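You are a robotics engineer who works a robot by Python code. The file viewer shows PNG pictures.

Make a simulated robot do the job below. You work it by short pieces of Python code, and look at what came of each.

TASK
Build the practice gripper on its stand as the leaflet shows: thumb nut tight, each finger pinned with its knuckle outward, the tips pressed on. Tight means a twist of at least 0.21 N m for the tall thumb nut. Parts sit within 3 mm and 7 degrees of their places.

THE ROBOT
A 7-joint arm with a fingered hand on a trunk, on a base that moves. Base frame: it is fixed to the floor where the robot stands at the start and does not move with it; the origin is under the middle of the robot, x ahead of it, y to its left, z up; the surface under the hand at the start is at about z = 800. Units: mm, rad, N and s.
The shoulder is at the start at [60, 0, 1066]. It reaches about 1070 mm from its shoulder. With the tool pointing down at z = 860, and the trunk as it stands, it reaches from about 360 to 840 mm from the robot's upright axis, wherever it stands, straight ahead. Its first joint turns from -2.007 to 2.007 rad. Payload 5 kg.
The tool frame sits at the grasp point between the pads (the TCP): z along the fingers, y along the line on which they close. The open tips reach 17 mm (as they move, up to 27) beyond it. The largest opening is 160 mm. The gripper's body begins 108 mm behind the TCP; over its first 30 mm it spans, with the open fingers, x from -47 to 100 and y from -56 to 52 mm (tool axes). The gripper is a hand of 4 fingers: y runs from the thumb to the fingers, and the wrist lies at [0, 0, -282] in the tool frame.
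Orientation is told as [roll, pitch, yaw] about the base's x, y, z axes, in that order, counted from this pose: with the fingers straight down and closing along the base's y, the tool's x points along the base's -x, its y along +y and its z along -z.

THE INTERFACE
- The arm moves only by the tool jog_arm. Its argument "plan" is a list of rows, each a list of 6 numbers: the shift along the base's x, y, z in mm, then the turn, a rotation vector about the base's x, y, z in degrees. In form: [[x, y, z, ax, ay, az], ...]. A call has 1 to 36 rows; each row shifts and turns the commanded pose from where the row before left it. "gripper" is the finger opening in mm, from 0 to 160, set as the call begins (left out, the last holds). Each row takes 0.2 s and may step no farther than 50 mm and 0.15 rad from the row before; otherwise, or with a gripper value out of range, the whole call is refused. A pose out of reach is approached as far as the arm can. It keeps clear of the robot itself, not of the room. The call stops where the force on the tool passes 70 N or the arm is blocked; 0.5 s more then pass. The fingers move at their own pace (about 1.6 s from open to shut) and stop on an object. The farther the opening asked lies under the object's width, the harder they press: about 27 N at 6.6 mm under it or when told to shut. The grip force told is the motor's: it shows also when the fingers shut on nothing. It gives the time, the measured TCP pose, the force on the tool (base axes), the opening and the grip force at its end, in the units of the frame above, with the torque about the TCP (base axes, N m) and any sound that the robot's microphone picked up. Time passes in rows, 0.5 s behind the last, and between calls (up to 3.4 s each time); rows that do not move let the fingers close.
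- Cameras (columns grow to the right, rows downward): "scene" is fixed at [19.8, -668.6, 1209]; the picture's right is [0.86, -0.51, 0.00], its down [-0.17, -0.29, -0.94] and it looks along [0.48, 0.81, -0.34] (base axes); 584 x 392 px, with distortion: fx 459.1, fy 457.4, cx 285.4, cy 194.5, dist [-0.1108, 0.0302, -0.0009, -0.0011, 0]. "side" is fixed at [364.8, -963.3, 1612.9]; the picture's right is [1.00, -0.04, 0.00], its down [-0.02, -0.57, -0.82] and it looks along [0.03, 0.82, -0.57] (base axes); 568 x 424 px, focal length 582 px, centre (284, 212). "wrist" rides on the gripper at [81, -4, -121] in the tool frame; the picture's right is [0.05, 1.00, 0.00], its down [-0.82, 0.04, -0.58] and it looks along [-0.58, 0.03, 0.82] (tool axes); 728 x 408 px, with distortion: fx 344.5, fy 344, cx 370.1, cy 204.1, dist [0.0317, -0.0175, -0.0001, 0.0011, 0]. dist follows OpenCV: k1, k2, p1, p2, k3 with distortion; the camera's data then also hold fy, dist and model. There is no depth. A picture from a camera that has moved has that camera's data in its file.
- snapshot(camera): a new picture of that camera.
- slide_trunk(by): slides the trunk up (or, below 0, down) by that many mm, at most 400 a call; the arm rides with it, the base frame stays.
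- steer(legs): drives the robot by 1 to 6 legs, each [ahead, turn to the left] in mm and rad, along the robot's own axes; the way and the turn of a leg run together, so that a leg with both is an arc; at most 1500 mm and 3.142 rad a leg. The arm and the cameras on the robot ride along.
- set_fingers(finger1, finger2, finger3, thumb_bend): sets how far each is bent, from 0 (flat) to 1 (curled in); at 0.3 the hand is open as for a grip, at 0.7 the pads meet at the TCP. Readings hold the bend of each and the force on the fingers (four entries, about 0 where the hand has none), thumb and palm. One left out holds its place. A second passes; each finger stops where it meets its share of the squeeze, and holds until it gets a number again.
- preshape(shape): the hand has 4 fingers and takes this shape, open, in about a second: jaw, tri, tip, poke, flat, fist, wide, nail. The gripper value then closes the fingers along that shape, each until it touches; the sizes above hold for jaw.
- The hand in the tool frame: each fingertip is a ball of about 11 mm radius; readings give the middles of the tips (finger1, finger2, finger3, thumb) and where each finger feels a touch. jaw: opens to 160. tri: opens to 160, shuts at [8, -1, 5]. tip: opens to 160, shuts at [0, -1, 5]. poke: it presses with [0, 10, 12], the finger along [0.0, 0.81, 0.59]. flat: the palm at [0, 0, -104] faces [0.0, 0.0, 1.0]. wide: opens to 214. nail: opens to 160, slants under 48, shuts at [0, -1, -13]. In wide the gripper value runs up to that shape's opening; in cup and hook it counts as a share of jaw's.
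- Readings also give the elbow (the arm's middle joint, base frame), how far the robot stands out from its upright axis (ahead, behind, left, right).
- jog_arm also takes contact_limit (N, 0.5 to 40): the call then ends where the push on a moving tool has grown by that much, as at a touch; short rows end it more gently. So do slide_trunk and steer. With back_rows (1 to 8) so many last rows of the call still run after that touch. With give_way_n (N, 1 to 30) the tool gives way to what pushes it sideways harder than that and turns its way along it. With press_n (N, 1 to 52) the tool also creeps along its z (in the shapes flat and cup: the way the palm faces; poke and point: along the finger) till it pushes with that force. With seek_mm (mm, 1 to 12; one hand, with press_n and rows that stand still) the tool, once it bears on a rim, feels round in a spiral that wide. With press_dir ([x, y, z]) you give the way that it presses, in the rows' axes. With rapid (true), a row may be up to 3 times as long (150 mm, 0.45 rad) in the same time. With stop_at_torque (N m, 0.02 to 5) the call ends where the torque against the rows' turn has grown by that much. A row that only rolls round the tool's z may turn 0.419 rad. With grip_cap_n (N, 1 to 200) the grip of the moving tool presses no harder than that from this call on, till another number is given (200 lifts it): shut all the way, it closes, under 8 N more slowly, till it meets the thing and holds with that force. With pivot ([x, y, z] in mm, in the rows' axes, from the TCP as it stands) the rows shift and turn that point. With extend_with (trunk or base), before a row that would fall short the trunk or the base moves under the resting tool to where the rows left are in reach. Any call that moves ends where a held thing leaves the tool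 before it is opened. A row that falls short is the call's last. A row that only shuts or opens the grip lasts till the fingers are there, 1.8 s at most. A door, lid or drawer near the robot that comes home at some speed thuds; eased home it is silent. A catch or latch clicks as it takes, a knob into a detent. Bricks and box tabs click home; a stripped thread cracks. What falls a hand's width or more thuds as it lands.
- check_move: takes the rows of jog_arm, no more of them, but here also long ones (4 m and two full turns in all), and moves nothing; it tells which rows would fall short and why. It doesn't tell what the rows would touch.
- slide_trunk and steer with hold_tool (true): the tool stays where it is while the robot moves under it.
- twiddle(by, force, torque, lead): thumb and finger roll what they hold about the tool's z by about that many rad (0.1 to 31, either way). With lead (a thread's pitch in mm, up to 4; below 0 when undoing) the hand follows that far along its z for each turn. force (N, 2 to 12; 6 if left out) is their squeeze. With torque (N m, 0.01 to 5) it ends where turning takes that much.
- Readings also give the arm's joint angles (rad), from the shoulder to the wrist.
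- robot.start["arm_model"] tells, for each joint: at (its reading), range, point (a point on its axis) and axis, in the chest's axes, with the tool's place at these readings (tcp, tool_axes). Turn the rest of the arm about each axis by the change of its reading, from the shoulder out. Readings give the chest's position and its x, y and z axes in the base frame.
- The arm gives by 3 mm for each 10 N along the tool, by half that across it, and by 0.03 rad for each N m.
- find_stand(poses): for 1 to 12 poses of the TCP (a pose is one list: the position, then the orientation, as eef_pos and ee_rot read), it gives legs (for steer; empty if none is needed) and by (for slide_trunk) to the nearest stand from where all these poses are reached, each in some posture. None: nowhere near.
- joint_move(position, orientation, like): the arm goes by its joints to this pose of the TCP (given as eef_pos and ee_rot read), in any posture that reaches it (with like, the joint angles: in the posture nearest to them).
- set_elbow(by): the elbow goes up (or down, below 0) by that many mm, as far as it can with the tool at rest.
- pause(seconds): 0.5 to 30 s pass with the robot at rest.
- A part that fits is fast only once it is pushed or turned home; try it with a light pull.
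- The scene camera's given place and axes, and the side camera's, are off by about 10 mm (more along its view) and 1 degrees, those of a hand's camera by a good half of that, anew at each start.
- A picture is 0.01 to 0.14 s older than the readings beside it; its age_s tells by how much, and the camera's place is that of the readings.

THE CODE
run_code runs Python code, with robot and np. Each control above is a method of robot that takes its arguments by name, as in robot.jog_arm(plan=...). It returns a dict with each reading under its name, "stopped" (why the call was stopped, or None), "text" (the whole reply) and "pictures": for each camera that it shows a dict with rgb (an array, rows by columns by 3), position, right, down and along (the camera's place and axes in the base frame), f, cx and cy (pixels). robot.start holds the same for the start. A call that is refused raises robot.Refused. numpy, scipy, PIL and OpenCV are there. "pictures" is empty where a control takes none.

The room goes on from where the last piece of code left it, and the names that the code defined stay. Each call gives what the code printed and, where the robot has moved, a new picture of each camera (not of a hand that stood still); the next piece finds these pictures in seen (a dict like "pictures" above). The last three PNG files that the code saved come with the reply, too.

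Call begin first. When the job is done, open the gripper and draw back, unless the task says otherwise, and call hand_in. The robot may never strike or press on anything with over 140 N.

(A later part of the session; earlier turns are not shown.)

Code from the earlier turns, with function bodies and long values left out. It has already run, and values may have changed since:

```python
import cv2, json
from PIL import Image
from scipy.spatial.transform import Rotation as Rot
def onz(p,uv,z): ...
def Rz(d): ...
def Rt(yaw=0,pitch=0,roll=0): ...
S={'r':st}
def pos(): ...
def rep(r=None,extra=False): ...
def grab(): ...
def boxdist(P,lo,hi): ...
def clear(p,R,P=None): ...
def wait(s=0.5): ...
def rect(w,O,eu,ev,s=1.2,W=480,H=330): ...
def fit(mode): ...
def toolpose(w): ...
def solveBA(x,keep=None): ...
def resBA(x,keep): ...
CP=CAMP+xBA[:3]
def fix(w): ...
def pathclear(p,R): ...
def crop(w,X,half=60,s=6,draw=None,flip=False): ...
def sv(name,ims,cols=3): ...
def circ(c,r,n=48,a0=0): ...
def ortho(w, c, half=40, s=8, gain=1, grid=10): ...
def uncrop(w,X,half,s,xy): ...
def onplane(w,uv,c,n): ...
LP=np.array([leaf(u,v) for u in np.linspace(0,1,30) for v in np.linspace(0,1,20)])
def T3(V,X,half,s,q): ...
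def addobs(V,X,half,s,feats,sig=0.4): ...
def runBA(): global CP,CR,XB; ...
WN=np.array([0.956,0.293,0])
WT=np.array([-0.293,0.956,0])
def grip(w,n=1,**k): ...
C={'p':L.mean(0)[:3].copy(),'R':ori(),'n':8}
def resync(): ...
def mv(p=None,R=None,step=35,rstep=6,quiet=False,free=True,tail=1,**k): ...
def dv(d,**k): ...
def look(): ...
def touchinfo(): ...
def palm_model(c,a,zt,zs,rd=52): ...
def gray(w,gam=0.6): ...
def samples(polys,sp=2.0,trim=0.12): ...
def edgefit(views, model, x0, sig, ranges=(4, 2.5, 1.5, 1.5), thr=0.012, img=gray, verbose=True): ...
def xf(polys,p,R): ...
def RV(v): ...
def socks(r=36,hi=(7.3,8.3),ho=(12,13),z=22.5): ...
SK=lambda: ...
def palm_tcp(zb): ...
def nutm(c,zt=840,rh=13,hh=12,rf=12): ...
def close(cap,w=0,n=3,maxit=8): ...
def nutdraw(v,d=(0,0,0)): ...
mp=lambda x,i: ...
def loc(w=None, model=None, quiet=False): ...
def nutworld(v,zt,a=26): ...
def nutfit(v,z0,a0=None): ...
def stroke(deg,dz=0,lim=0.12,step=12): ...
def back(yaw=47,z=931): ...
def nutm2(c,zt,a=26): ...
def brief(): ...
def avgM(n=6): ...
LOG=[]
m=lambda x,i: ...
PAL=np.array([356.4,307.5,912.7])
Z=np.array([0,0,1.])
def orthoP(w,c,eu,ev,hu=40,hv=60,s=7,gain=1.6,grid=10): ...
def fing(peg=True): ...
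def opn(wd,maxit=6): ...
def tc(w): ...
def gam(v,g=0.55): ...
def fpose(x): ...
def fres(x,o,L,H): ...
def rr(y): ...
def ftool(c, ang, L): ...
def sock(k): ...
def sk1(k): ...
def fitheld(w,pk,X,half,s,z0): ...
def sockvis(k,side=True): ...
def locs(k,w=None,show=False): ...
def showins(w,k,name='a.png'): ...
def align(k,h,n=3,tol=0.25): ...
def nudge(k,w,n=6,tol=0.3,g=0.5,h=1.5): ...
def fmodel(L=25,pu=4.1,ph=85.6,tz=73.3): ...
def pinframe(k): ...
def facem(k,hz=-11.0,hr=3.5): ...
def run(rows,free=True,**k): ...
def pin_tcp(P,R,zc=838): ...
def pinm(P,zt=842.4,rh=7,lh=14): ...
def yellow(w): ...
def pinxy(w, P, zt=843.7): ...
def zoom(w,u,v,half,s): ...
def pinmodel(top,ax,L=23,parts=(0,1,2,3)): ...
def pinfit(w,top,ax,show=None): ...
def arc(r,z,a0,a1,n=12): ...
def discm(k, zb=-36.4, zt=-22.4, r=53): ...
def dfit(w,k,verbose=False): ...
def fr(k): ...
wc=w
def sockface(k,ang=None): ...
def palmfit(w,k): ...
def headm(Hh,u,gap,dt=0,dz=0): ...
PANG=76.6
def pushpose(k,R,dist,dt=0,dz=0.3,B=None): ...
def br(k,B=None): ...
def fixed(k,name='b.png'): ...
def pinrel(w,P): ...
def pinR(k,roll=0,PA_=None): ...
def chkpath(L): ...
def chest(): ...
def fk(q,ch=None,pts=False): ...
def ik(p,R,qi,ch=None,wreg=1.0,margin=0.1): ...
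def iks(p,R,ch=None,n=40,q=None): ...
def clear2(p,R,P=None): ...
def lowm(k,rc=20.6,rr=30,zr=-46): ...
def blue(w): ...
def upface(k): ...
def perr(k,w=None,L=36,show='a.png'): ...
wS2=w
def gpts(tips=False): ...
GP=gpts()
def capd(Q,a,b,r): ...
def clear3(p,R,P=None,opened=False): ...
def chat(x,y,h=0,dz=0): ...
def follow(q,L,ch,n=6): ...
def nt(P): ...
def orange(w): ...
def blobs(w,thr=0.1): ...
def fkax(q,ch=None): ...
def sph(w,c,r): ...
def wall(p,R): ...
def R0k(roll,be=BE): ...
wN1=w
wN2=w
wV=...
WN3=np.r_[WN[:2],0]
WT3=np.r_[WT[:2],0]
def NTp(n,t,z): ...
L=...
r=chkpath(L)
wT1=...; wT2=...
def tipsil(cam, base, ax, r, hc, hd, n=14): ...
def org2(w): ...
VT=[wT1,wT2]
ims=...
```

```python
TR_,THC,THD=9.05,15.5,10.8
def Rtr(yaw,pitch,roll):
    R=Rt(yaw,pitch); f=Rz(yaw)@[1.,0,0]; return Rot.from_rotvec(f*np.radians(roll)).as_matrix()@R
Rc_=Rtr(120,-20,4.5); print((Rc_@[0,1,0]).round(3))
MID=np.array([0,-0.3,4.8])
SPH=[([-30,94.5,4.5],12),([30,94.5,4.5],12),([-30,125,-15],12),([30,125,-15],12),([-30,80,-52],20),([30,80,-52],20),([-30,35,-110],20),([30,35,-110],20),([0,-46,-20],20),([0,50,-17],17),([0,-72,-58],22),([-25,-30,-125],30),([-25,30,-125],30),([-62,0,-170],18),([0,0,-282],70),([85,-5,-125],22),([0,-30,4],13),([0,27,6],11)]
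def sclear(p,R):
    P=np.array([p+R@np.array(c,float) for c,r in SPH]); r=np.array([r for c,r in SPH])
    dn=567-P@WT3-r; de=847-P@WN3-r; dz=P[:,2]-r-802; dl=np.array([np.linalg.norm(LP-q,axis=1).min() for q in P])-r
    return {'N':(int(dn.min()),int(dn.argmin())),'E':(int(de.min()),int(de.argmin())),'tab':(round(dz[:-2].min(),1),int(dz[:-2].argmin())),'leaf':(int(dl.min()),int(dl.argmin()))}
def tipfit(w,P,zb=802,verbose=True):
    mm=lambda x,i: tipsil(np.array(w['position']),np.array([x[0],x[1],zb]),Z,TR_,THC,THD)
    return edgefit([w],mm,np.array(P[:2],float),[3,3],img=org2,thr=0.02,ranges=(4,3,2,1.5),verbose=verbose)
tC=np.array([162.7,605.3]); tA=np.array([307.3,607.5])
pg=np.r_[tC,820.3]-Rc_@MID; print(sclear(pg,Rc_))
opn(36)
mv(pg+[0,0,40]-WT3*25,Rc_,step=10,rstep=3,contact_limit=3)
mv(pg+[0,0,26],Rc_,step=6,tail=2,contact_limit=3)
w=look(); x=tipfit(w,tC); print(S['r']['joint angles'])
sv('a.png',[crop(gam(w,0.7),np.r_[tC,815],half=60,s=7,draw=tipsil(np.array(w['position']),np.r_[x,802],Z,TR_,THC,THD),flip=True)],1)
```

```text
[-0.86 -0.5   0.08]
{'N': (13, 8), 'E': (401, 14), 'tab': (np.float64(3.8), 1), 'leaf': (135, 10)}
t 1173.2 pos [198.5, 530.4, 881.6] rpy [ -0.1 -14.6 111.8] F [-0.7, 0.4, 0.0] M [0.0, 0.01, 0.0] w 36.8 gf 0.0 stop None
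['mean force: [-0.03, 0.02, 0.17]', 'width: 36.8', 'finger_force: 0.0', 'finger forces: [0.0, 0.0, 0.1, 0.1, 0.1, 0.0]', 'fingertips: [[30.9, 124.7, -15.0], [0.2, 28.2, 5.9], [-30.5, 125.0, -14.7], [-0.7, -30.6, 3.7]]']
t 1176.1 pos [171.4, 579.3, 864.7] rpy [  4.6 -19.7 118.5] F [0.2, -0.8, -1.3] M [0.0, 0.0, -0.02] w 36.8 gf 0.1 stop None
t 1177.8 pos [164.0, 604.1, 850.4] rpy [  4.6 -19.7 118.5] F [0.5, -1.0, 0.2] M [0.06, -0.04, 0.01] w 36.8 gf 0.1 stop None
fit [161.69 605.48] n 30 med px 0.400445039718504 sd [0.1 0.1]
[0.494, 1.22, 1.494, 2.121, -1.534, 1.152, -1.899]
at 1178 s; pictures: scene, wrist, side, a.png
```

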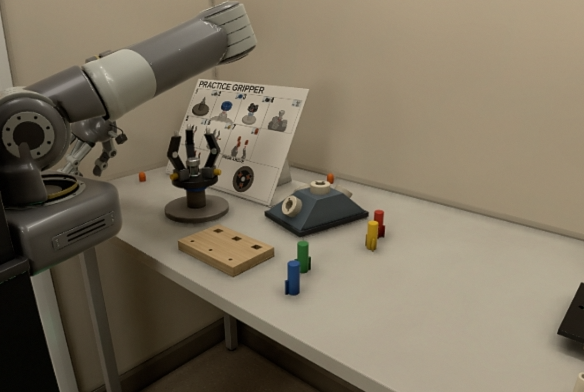

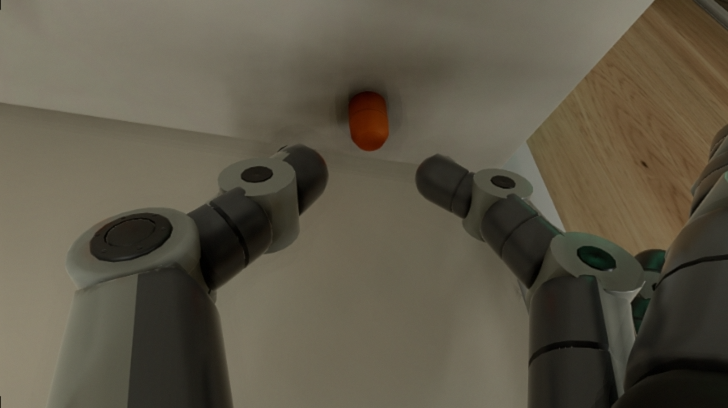

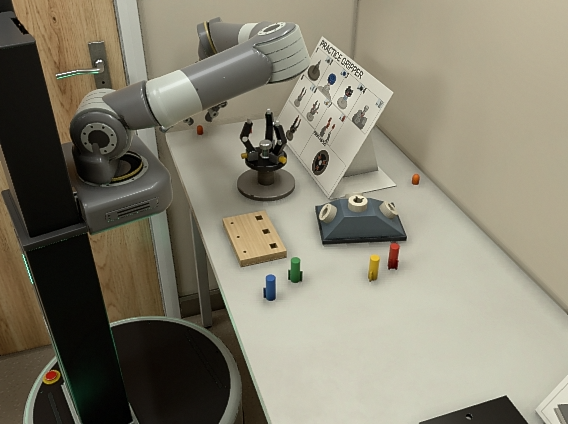

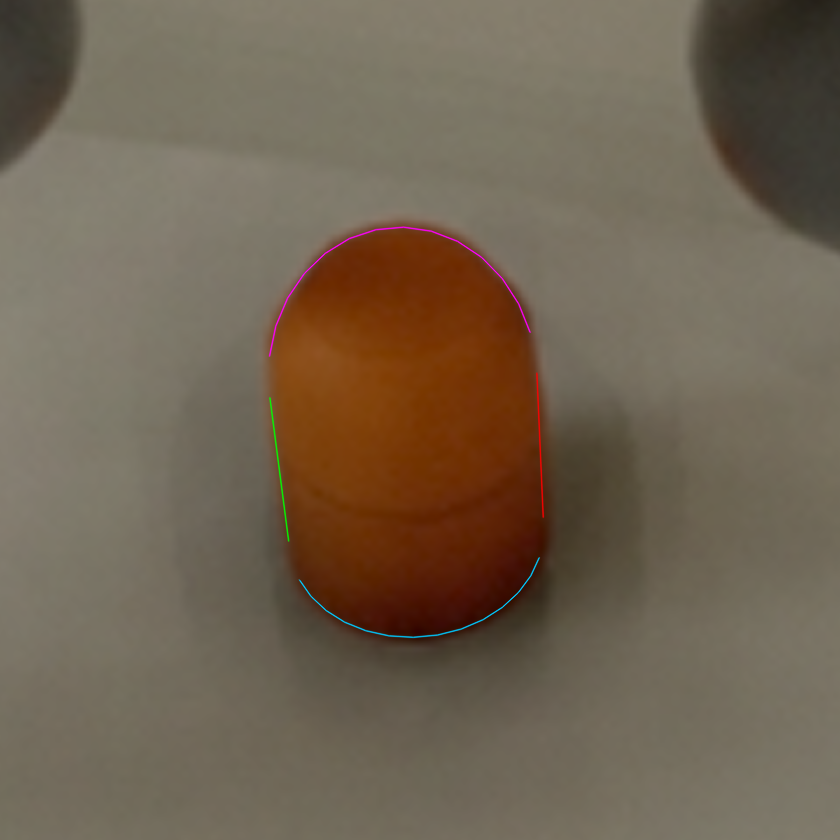

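```python
def tiprel(w,P,zb=802):
    x=tipfit(w,P,zb); m=w['p']+w['R']@MID; e=np.r_[x,m[2]]-m; f=w['R']@[0,1,0]
    print('tip-mid world',e.round(2),'mid z',m[2].round(1),'in tool',(w['R'].T@e).round(2)); return x,e
x,e=tiprel(w,tC)
dv([0.7*e[0],0.7*e[1],-21],step=5,tail=2,contact_limit=2.5)
w=look(); x,e=tiprel(w,tC)
r=run([[0,0,-1,0,0,0]]*8,contact_limit=1.5,free=False); rep(); touchinfo()
w=look(); x,e=tiprel(w,tC); print(S['r']['elbow'])
sv('a.png',[crop(gam(w,0.7),np.r_[tC,815],half=60,s=7,draw=tipsil(np.array(w['position']),np.r_[x,802],Z,TR_,THC,THD),flip=True)],1)
```

```text
fit [161.69 605.48] n 30 med px 0.400445039718504 sd [0.1 0.1]
tip-mid world [-0.71  0.01  0.  ] mid z 846.7 in tool [-0.33  0.61  0.17]
t 1180.0 pos [164.6, 604.0, 829.9] rpy [  4.6 -19.7 118.5] F [0.3, 0.3, 0.3] M [-0.04, 0.03, -0.02] w 36.8 gf 0.0 stop None
fit [161.48 605.5 ] n 31 med px 0.5353083359056261 sd [0.1  0.12]
tip-mid world [-1.43  0.65  0.  ] mid z 825.9 in tool [-1.18  0.91  0.5 ]
t 1183.2 pos [162.5, 603.2, 821.8] rpy [  4.6 -19.7 118.5] F [0.1, 0.7, 0.8] M [-0.01, 0.01, 0.01] w 36.3 gf 0.2 stop stopped in row 8: the force on the tool changed by as much as was asked; the commanded pose now lies on the row's line, as far along as the tool got
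['width: 36.3', 'finger_force: 0.2', 'finger forces: [0.1, 0.0, 0.0, 0.0, 0.5, 0.1]', 'fingertips: [[30.9, 124.7, -15.0], [0.2, 28.2, 5.9], [-30.5, 125.0, -14.7], [-0.7, -30.6, 3.7]]', 'touch: [-, -, -, [8.2, -34.6, 18.8]]', "stopped in row 8: the force on the tool changed by as much as was asked; the commanded pose now lies on the row's line, as far along as the tool got"]
fit [161.76 605.45] n 28 med px 0.3562202005859951 sd [0.08 0.08]
tip-mid world [-0.1  0.2  0. ] mid z 818.1 in tool [-0.21 -0.02  0.08]
[397.0, 184.8, 1185.4]
at 1184 s; pictures: scene, wrist, side, a.png
```

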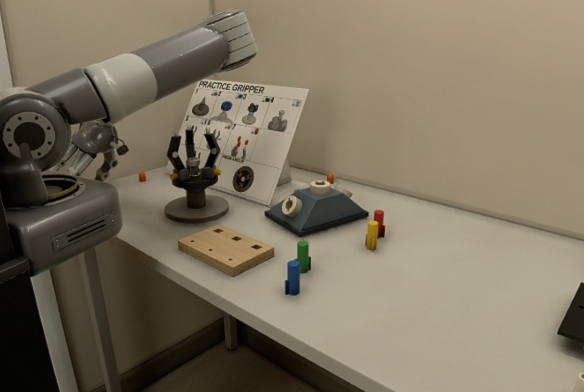

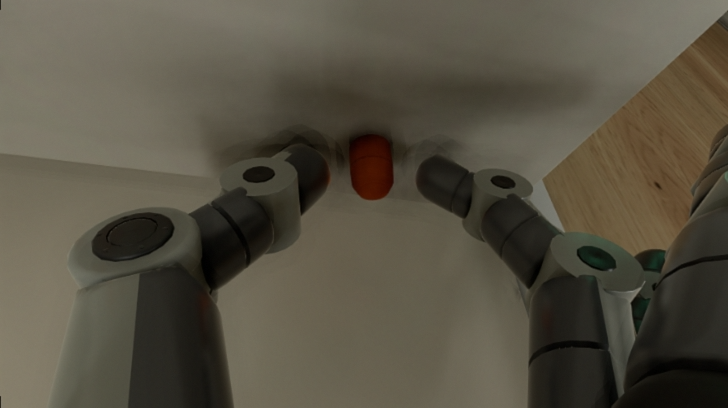

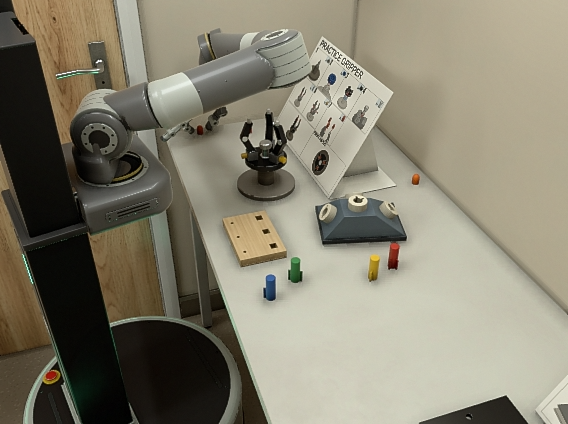

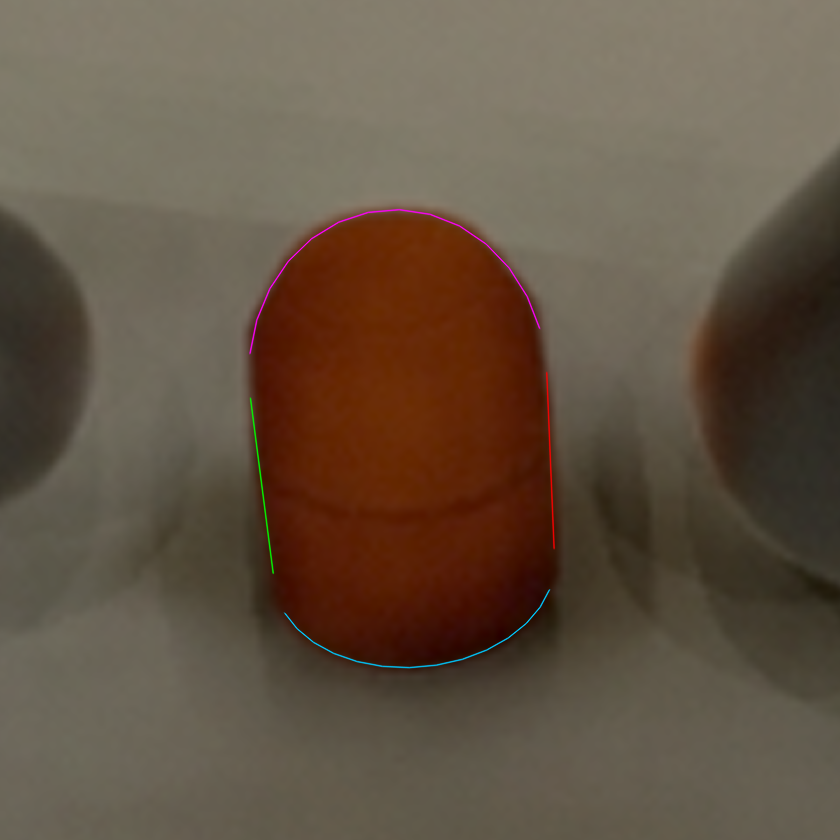

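```python
wC3=w
VA_=[wc,wS2,wT1,wT2]; VC_=[wT1,wT2,wC3]; VV=VA_+VC_
def mm(x,i):
    P=x[0:2] if i<4 else x[2:4]; j=[0,1,2,3,2,3,4][i]; o=x[8+3*j:11+3*j]
    return tipsil(np.array(VV[i]['position']),np.r_[P,x[4]]+o,Z,x[5],x[6],x[7])
x=edgefit(VV,mm,np.r_[307.5,609,161.5,607,800,9.2,15,11.5,np.zeros(15)],[4,4,4,4,3,1,2,2]+[0.7]*15,img=org2,thr=0.015,ranges=(4,3,2,1.5))
ims=[crop(gam(VV[i],0.7),np.r_[x[0:2] if i<4 else x[2:4],812],half=40,s=6,draw=mm(x,i),flip=True) for i in range(7)]
sv('a.png',ims,4)
L=[]
for i in range(4): wait(0.5); L.append(S['r']['touch'][3] if S['r'].get('touch') else None)
print(L,pos(),C['p'])
```

```text
fit [306.93 606.38 163.36 603.84 803.68   9.02  14.66  11.14  -0.88   0.08  -1.95   0.26   1.42  -0.47   0.57  -0.29   1.1   -0.05  -0.25   0.07  -0.06  -0.4
   0.75] n 249 med px 0.13266235466161902 sd [0.44 0.79 0.58 0.78 0.73 0.05 0.28 0.35 0.58 0.67 0.65 0.69 1.3  0.69 0.41 0.5  0.73 0.42 0.46 0.53 0.44 0.54 0.55]
[[8.2, -33.4, 18.5], [8.5, -34.4, 18.8], None, [8.1, -35.4, 17.9]] [162.6 603.2 821.9] [162.5 603.2 821.8]
at 1186 s; pictures: scene, wrist, side, a.png
```

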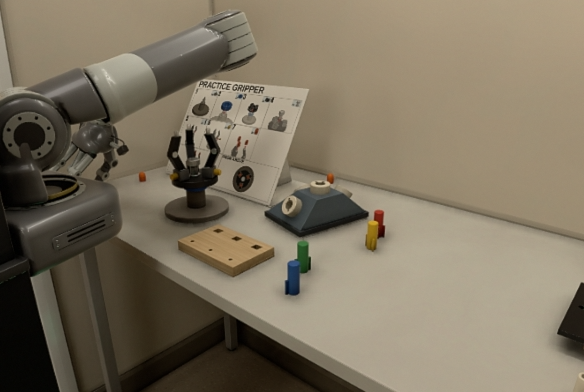

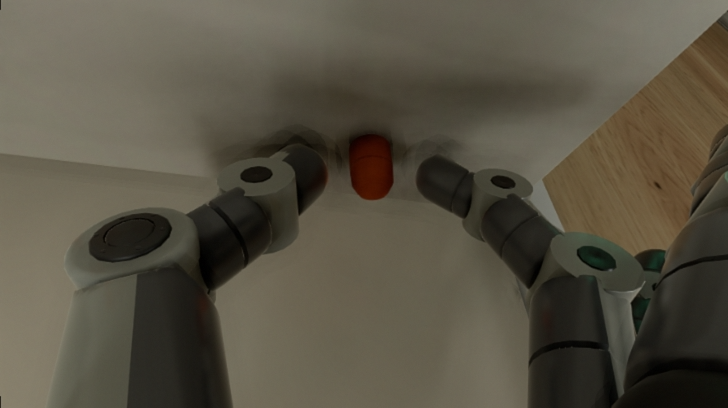

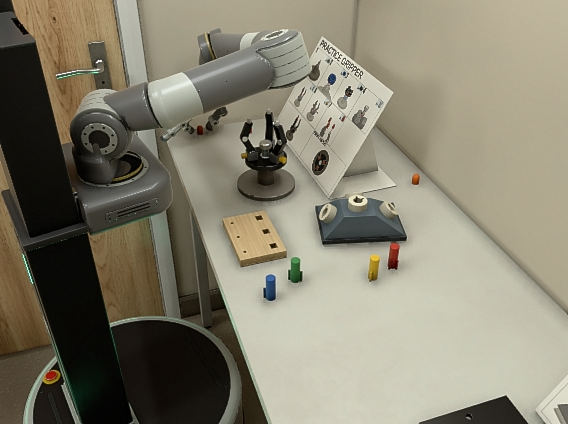

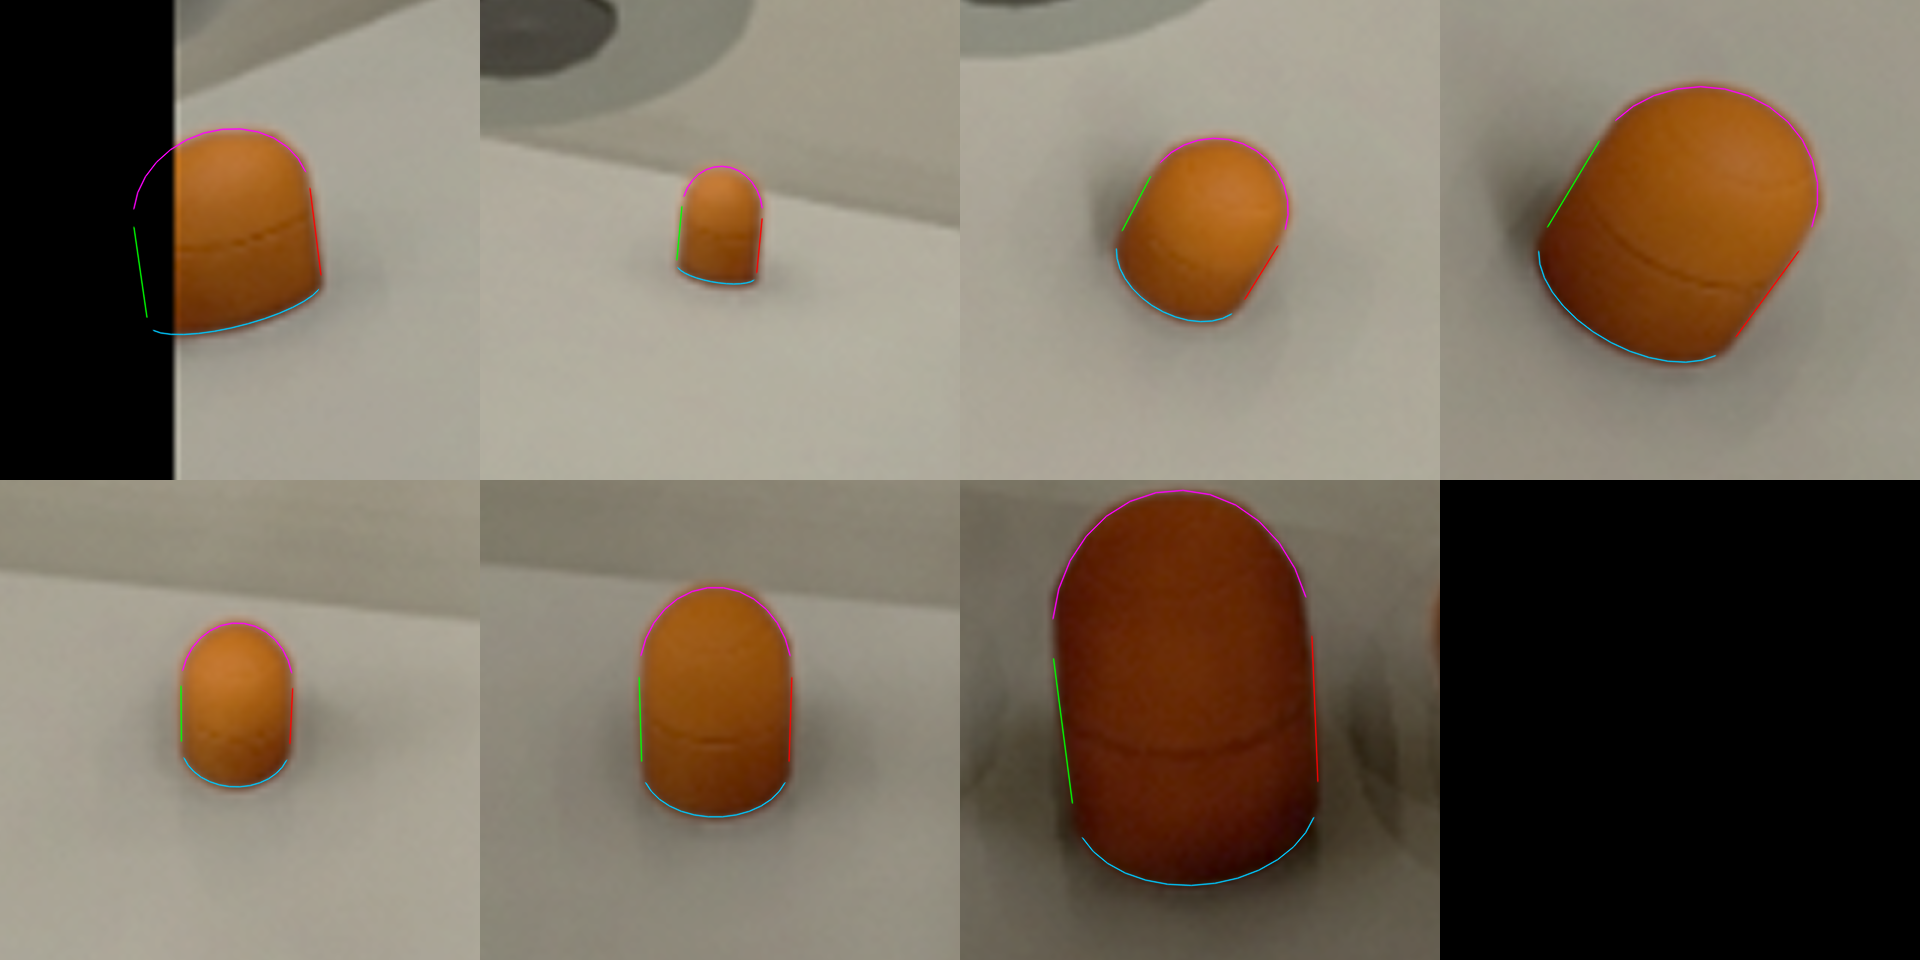

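```python
fw=Rz(120)@[1.,0,0]
tb=np.array(S['r']['fingertips'])
def ballsil(c,r):
    v=c-CP; d=np.linalg.norm(v); v/=d; e1=np.cross(v,[0,1,0]); e1/=np.linalg.norm(e1); e2=np.cross(v,e1); a=np.linspace(0,2*np.pi,40)
    return c-v*r*r/d+r*np.sqrt(1-(r/d)**2)*(np.outer(np.cos(a),e1)+np.outer(np.sin(a),e2))
w=look()
im=crop(gam(tc(w),0.6),np.array([0,0,8.]),half=100,s=6,draw=[ballsil(tb[3],12.5),ballsil(tb[1],10.5),np.array([[8.2,-34.4,18.6]])],flip=True)
dv(fw*1.2+[0,0,1.0],tail=2)
close(5)
def touchavg(n=6):
    L=[]
    for i in range(n):
        wait(0.5); t=S['r'].get('touch')
        if t and t[1] and t[3]: L.append(t[1]+t[3])
    m=np.mean(L,0); tb=np.array(S['r']['fingertips']); print('touch',m.round(2),'rel',(m[:3]-tb[1]).round(2),(m[3:]-tb[3]).round(2),'tips',tb[1],tb[3],len(L)); return m
touchavg()
w=look(); x,e=tiprel(w,tC)
sv('a.png',[im[200:1000]],1)
sv('b.png',[crop(gam(w,0.7),np.r_[tC,815],half=60,s=7,draw=tipsil(np.array(w['position']),np.r_[x,802],Z,TR_,THC,THD),flip=True)],1)
```

```text
t 1186.9 pos [162.5, 605.0, 824.4] rpy [  4.6 -19.7 118.5] F [-0.2, 0.3, 0.4] M [0.01, -0.01, -0.02] w 37.1 gf 0.1 stop None
t 1189.0 pos [162.4, 605.0, 824.4] rpy [  4.6 -19.7 118.5] F [0.7, -0.3, -0.3] M [-0.02, -0.01, 0.0] w 14.3 gf 5.1 stop None
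['mean force: [-0.03, 0.2, 0.28]', 'width: 14.3', 'finger_force: 5.1', 'finger forces: [0.1, 4.7, 0.0, 0.0, 4.6, 0.0]', 'fingertips: [[30.2, 109.3, -2.7], [0.1, 18.7, 6.7], [-30.3, 107.5, -1.1], [0.9, -19.2, 4.2]]', 'touch: [-, [-0.1, 9.6, 6.1], -, [-0.5, -7.7, 5.5]]']
touch [ 0.   10.18  6.27 -0.13 -8.42  5.97] rel [-0.2  -6.82  0.67] [-1.03 10.78  1.77] tips [ 0.2 17.   5.6] [  0.9 -19.2   4.2] 6
fit [160.19 605.7 ] n 17 med px 0.4841757756016977 sd [0.13 0.11]
tip-mid world [-1.3  -0.34  0.  ] mid z 819.5 in tool [-0.3   1.29  0.21]
at 1193 s; pictures: scene, wrist, side, a.png, b.png
```

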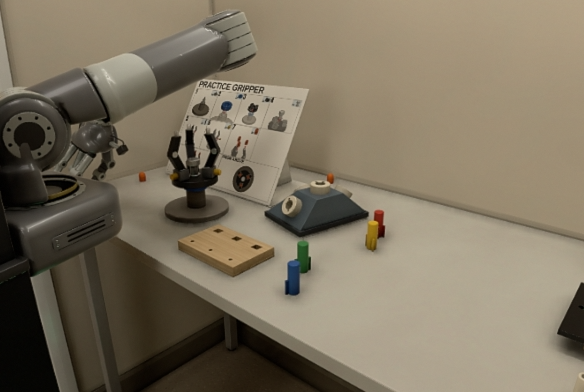

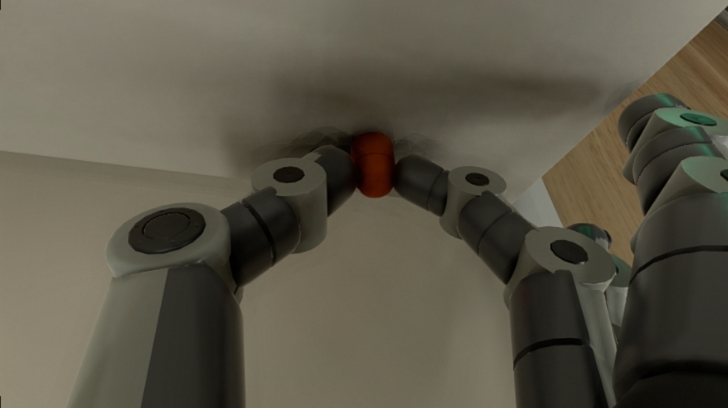

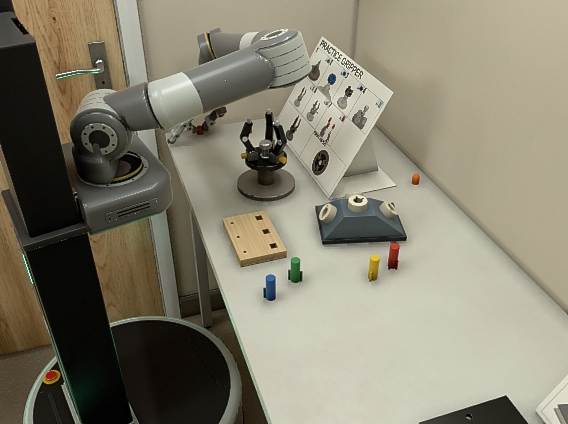

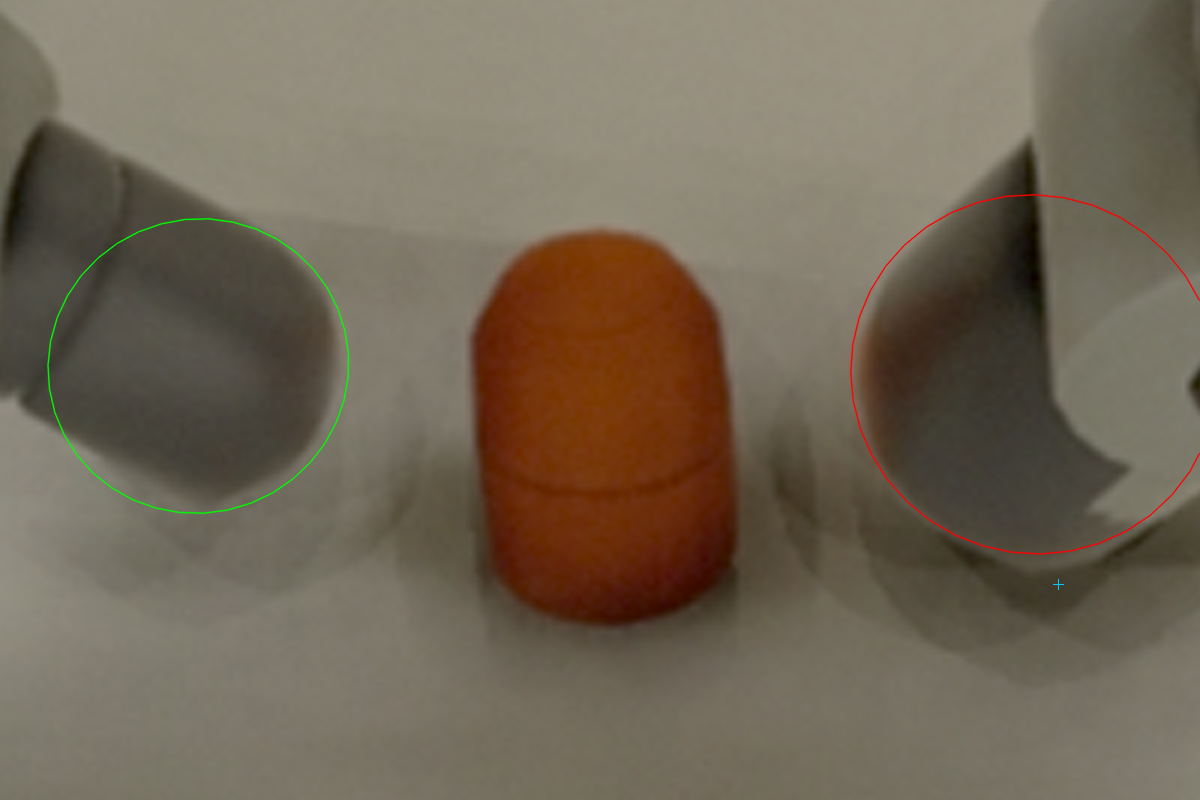

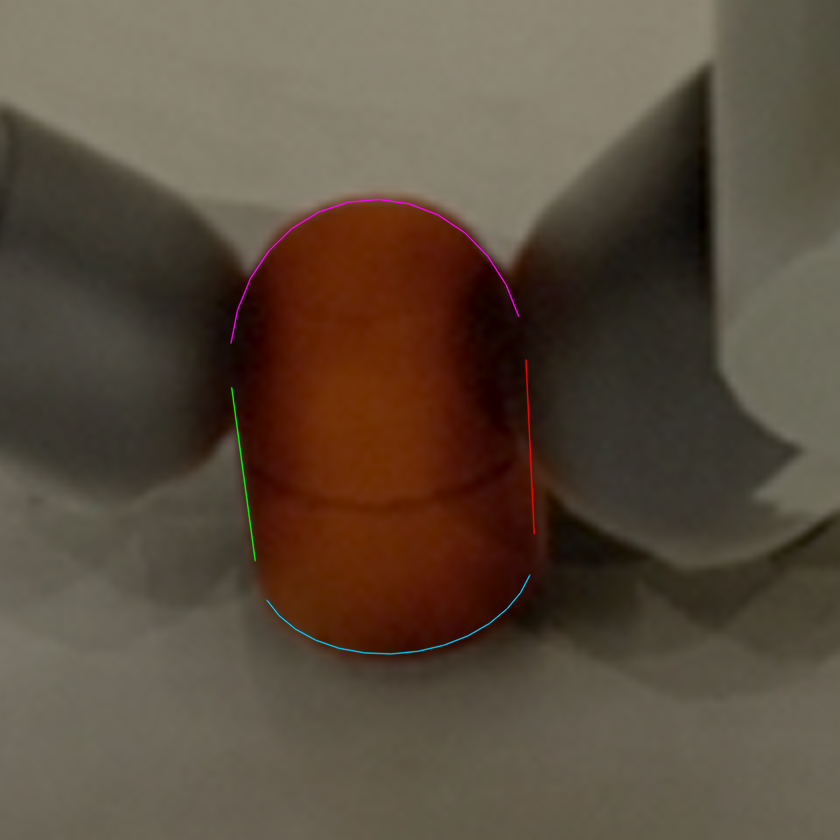

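```python
wG=look()
close(9)
dv([0,0,12],step=3); touchinfo()
dv(np.array([0,0,40])-WT3*50,step=10); touchavg(4)
w=look(); wH=w
TAX=Rc_.T@Z; TBASE=Rc_.T@(np.r_[x,801.5]+fw*0.6-wG['p']); print(TBASE,TAX)
def tiphand(w,base,ax,sigd=0.5):
    v=tc(w); e1=np.cross([0,1.,0],ax); e1/=np.linalg.norm(e1); e2=np.cross(ax,e1)
    def pose(x):
        a=ax+np.radians(x[3])*e1+np.radians(x[4])*e2; a/=np.linalg.norm(a)
        return base+ax*17+x[0]*e1+x[1]*e2+x[2]*ax-17*a,a
    def mm(x,i):
        b,a=pose(x); m=tipsil(CP,b,a,TR_,THC,THD); return [np.array([q[0],q[0]+a*5]) for q in m[:2]]+[m[2],m[3][2:-2]]
    x=edgefit([v],mm,np.zeros(5),[sigd,1.5,1.5,3,3],img=org2,thr=0.015,ranges=(3,2,1.5)); return pose(x)
for ww in (wG,wH):
    b,a=tiphand(ww,TBASE,TAX); print(b.round(2),a.round(3))
sv('a.png',[crop(gam(tc(ww),0.6),TBASE+13*TAX,half=45,s=9,draw=tipsil(CP,b,a,TR_,THC,THD),flip=True) for ww in (wG,wH)],2)
```

```text
t 1193.8 pos [162.4, 605.0, 824.4] rpy [  4.6 -19.7 118.5] F [-0.5, -0.1, -0.9] M [0.01, -0.01, -0.01] w 13.6 gf 8.3 stop None
['mean force: [-0.03, -0.07, 0.11]', 'width: 13.6', 'finger_force: 8.3', 'finger forces: [0.0, 8.2, 0.0, 0.0, 8.2, 0.1]', 'fingertips: [[30.1, 95.2, 4.9], [0.2, 17.0, 5.6], [-29.6, 96.4, 4.4], [0.9, -19.2, 4.2]]', 'touch: [-, [-0.6, 10.8, 5.9], -, [-1.6, -9.7, 6.1]]']
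t 1194.9 pos [163.4, 605.1, 836.8] rpy [  4.6 -19.7 118.5] F [0.5, -0.7, -0.3] M [0.01, 0.03, -0.01] w 13.6 gf 8.9 stop None
['width: 13.6', 'finger_force: 8.9', 'finger forces: [0.0, 8.3, 0.0, 0.1, 8.1, 0.0]', 'fingertips: [[29.9, 94.6, 3.9], [0.2, 17.0, 5.6], [-30.5, 93.3, 4.6], [0.9, -19.2, 4.2]]', 'touch: [-, [0.4, 8.8, 6.6], -, [-1.1, -8.9, 6.1]]']
t 1196.8 pos [176.7, 557.1, 876.4] rpy [  4.6 -19.8 118.5] F [-0.3, -0.8, 0.3] M [0.01, -0.01, 0.02] w 13.6 gf 8.9 stop None
touch [-0.1  10.18  6.22 -0.68 -9.22  6.02] rel [-0.3  -6.82  0.62] [-1.58  9.98  1.82] tips [ 0.2 17.   5.6] [  0.9 -19.2   4.2] 4
[ 5.3  -0.47 22.04] [-0.34  0.08 -0.94]
fit [-3.29 -0.35  2.74 -0.05  1.21] n 26 med px 0.24898610102910926 sd [0.98 0.16 0.71 1.85 0.55]
[ 7.43 -0.97 18.3 ] [-0.34  0.1  -0.94]
fit [-1.65 -0.35  1.49  1.38  0.31] n 33 med px 0.09477942529630962 sd [0.73 0.12 0.53 1.51 0.47]
[ 6.72 -0.8  19.9 ] [-0.36  0.08 -0.93]
at 1199 s; pictures: scene, wrist, side, a.png
```

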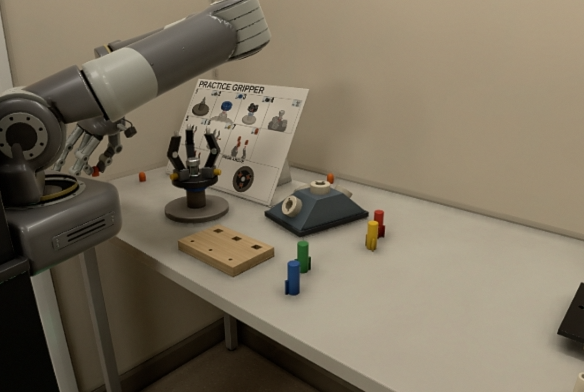

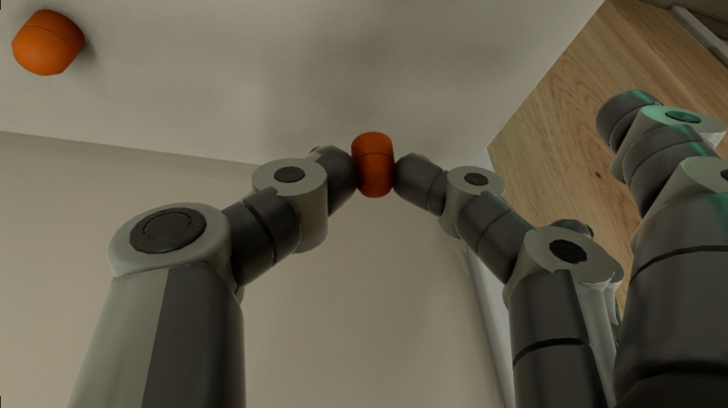

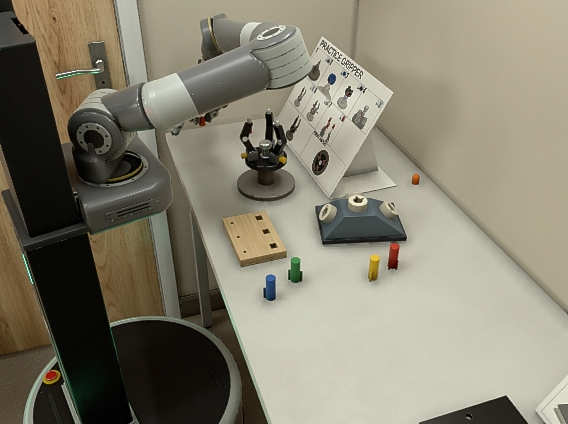

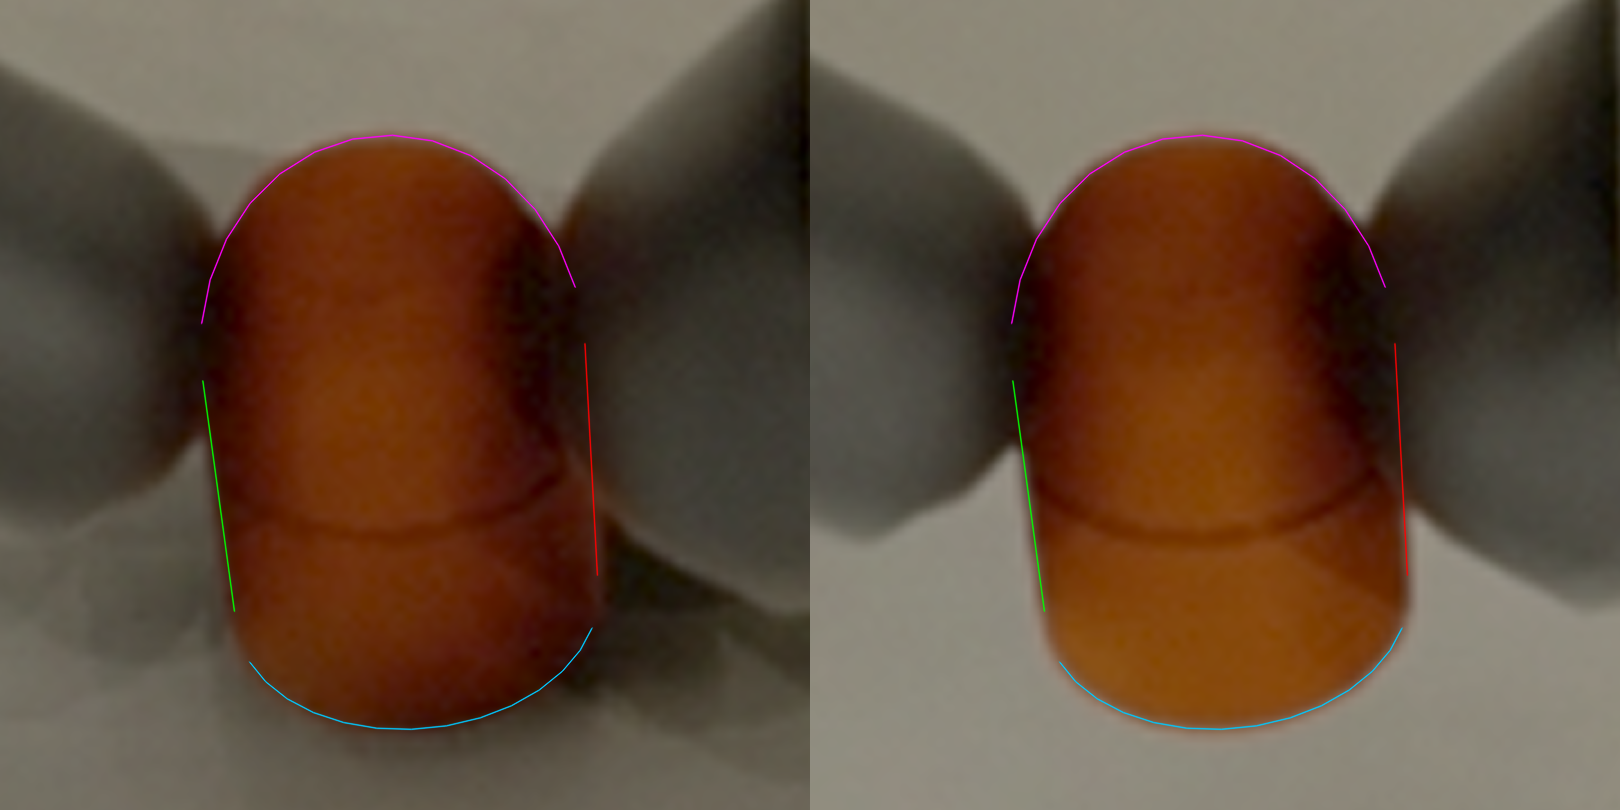

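```python
TBASE=np.array([5.2,-0.7,23.05]); TAX=np.array([-0.345,0.08,-0.935]); TAX/=np.linalg.norm(TAX)
TR_,THC,THD=9.25,15.8,11.0
PEG=[np.r_[PAL[:2],0]+Rz(PANG+120*k)@np.array([39.7,0,1000.5]) for k in range(3)]
def pegsil(cam,top,r=4.9,h0=2.0,h1=10.5,rt=4.0):
    v=cam-top; vp=v*[1,1,0]; D=np.linalg.norm(vp); f=vp/D; s=np.cross(Z,f); al=np.arccos(r/D); out=[]
    for sg in(1,-1):
        e=f*np.cos(al)+sg*s*np.sin(al); out.append(np.array([top+r*e-Z*h0,top+r*e-Z*h1]))
    a=np.linspace(-1.0,1.0,10); sg=-1 if v[2]>0 else 1
    out.append(top+rt*(sg*np.outer(np.cos(a),f)+np.outer(np.sin(a),s)))
    return out
ims=[]
for k in range(3):
    for w in (wN1,wN2,wV,wS2):
        ims.append(crop(gam(w,0.7),PEG[k]-6*Z,half=22,s=10,draw=pegsil(np.array(w['position']),PEG[k]),flip=True))
sv('a.png',ims,4)
```

```text
at 1199 s; pictures: a.png
```

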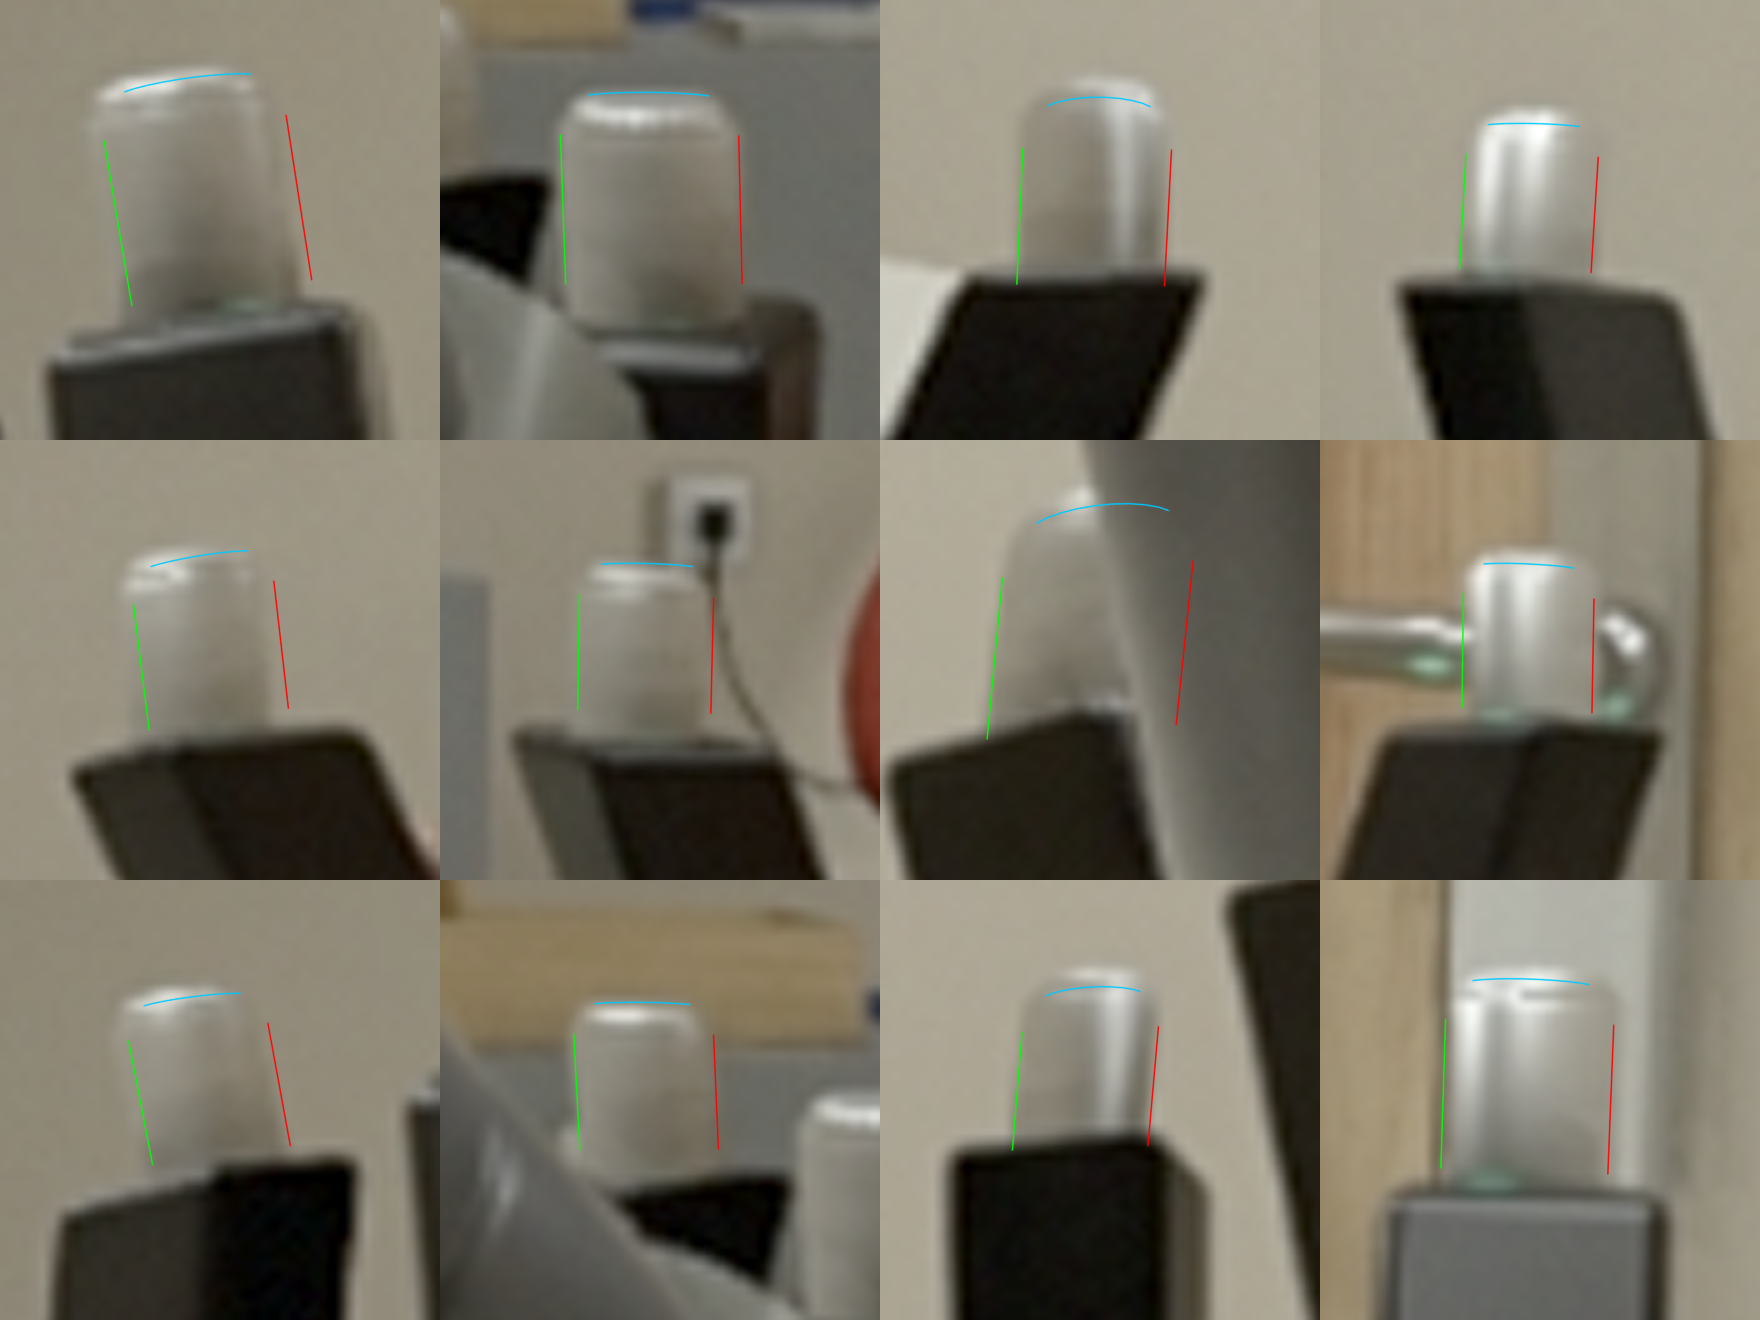

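```python
for k in range(3): PEG[k][2]=1001.0
def tipR(R):
    a=R@TAX; return Rot.from_rotvec(np.cross(a,Z)).as_matrix()@R
RT=tipR(Rtr(120,-20,4.5)); k=1
def tpose(k,h,R): return PEG[k]+h*Z-R@TBASE
L=[(np.array([200,500,1000.]),RT),(np.array([250,400,1075.]),RT),(tpose(1,35,RT),RT),(tpose(1,14,RT),RT),(tpose(1,-13,RT),RT)]
print([sclear(p,R) for p,R in L]); r=chkpath(L)
if 'every row is in reach' in r['text']:
    for p,R in L[:3]: mv(p,R,step=20,rstep=6,quiet=True)
    mv(*L[3],step=7,tail=2,contact_limit=3); print(S['r']['joint angles'],S['r']['elbow'])
    w=look(); cam=np.array(w['position'])
    sv('a.png',[crop(gam(w,0.6),PEG[k]+8*Z,half=70,s=6,draw=pegsil(cam,PEG[k])+tipsil(cam,w['p']+w['R']@TBASE,w['R']@TAX,TR_,THC,THD),flip=True),crop(gam(w,0.6),PEG[k]+8*Z,half=70,s=6,flip=True)],2)
```

```text
[{'N': (123, 8), 'E': (396, 14), 'tab': (np.float64(179.0), 1), 'leaf': (217, 10)}, {'N': (233, 8), 'E': (378, 14), 'tab': (np.float64(254.0), 1), 'leaf': (240, 10)}, {'N': (356, 8), 'E': (341, 14), 'tab': (np.float64(238.4), 1), 'leaf': (202, 10)}, {'N': (356, 8), 'E': (341, 14), 'tab': (np.float64(217.4), 1), 'leaf': (191, 10)}, {'N': (356, 8), 'E': (341, 14), 'tab': (np.float64(190.4), 1), 'leaf': (178, 10)}]
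5 every row is in reach
fingertips at the last pose, as now bent (base frame): [[253.0, 224.0, 1004.0], [305.0, 287.0, 1007.0], [226.0, 274.0, 1025.0], [337.0, 305.0, 1005.0]]
t 1206.8 pos [318.9, 294.6, 1038.7] rpy [  5.  -20.3 118.4] F [0.6, -0.7, 0.3] M [-0.04, 0.01, 0.01] w 13.5 gf 8.7 stop None
[1.478, 1.239, 2.04, 2.157, -1.323, 1.869, -2.896] [262.9, -138.5, 1210.8]
at 1207 s; pictures: scene, wrist, side, a.png
```

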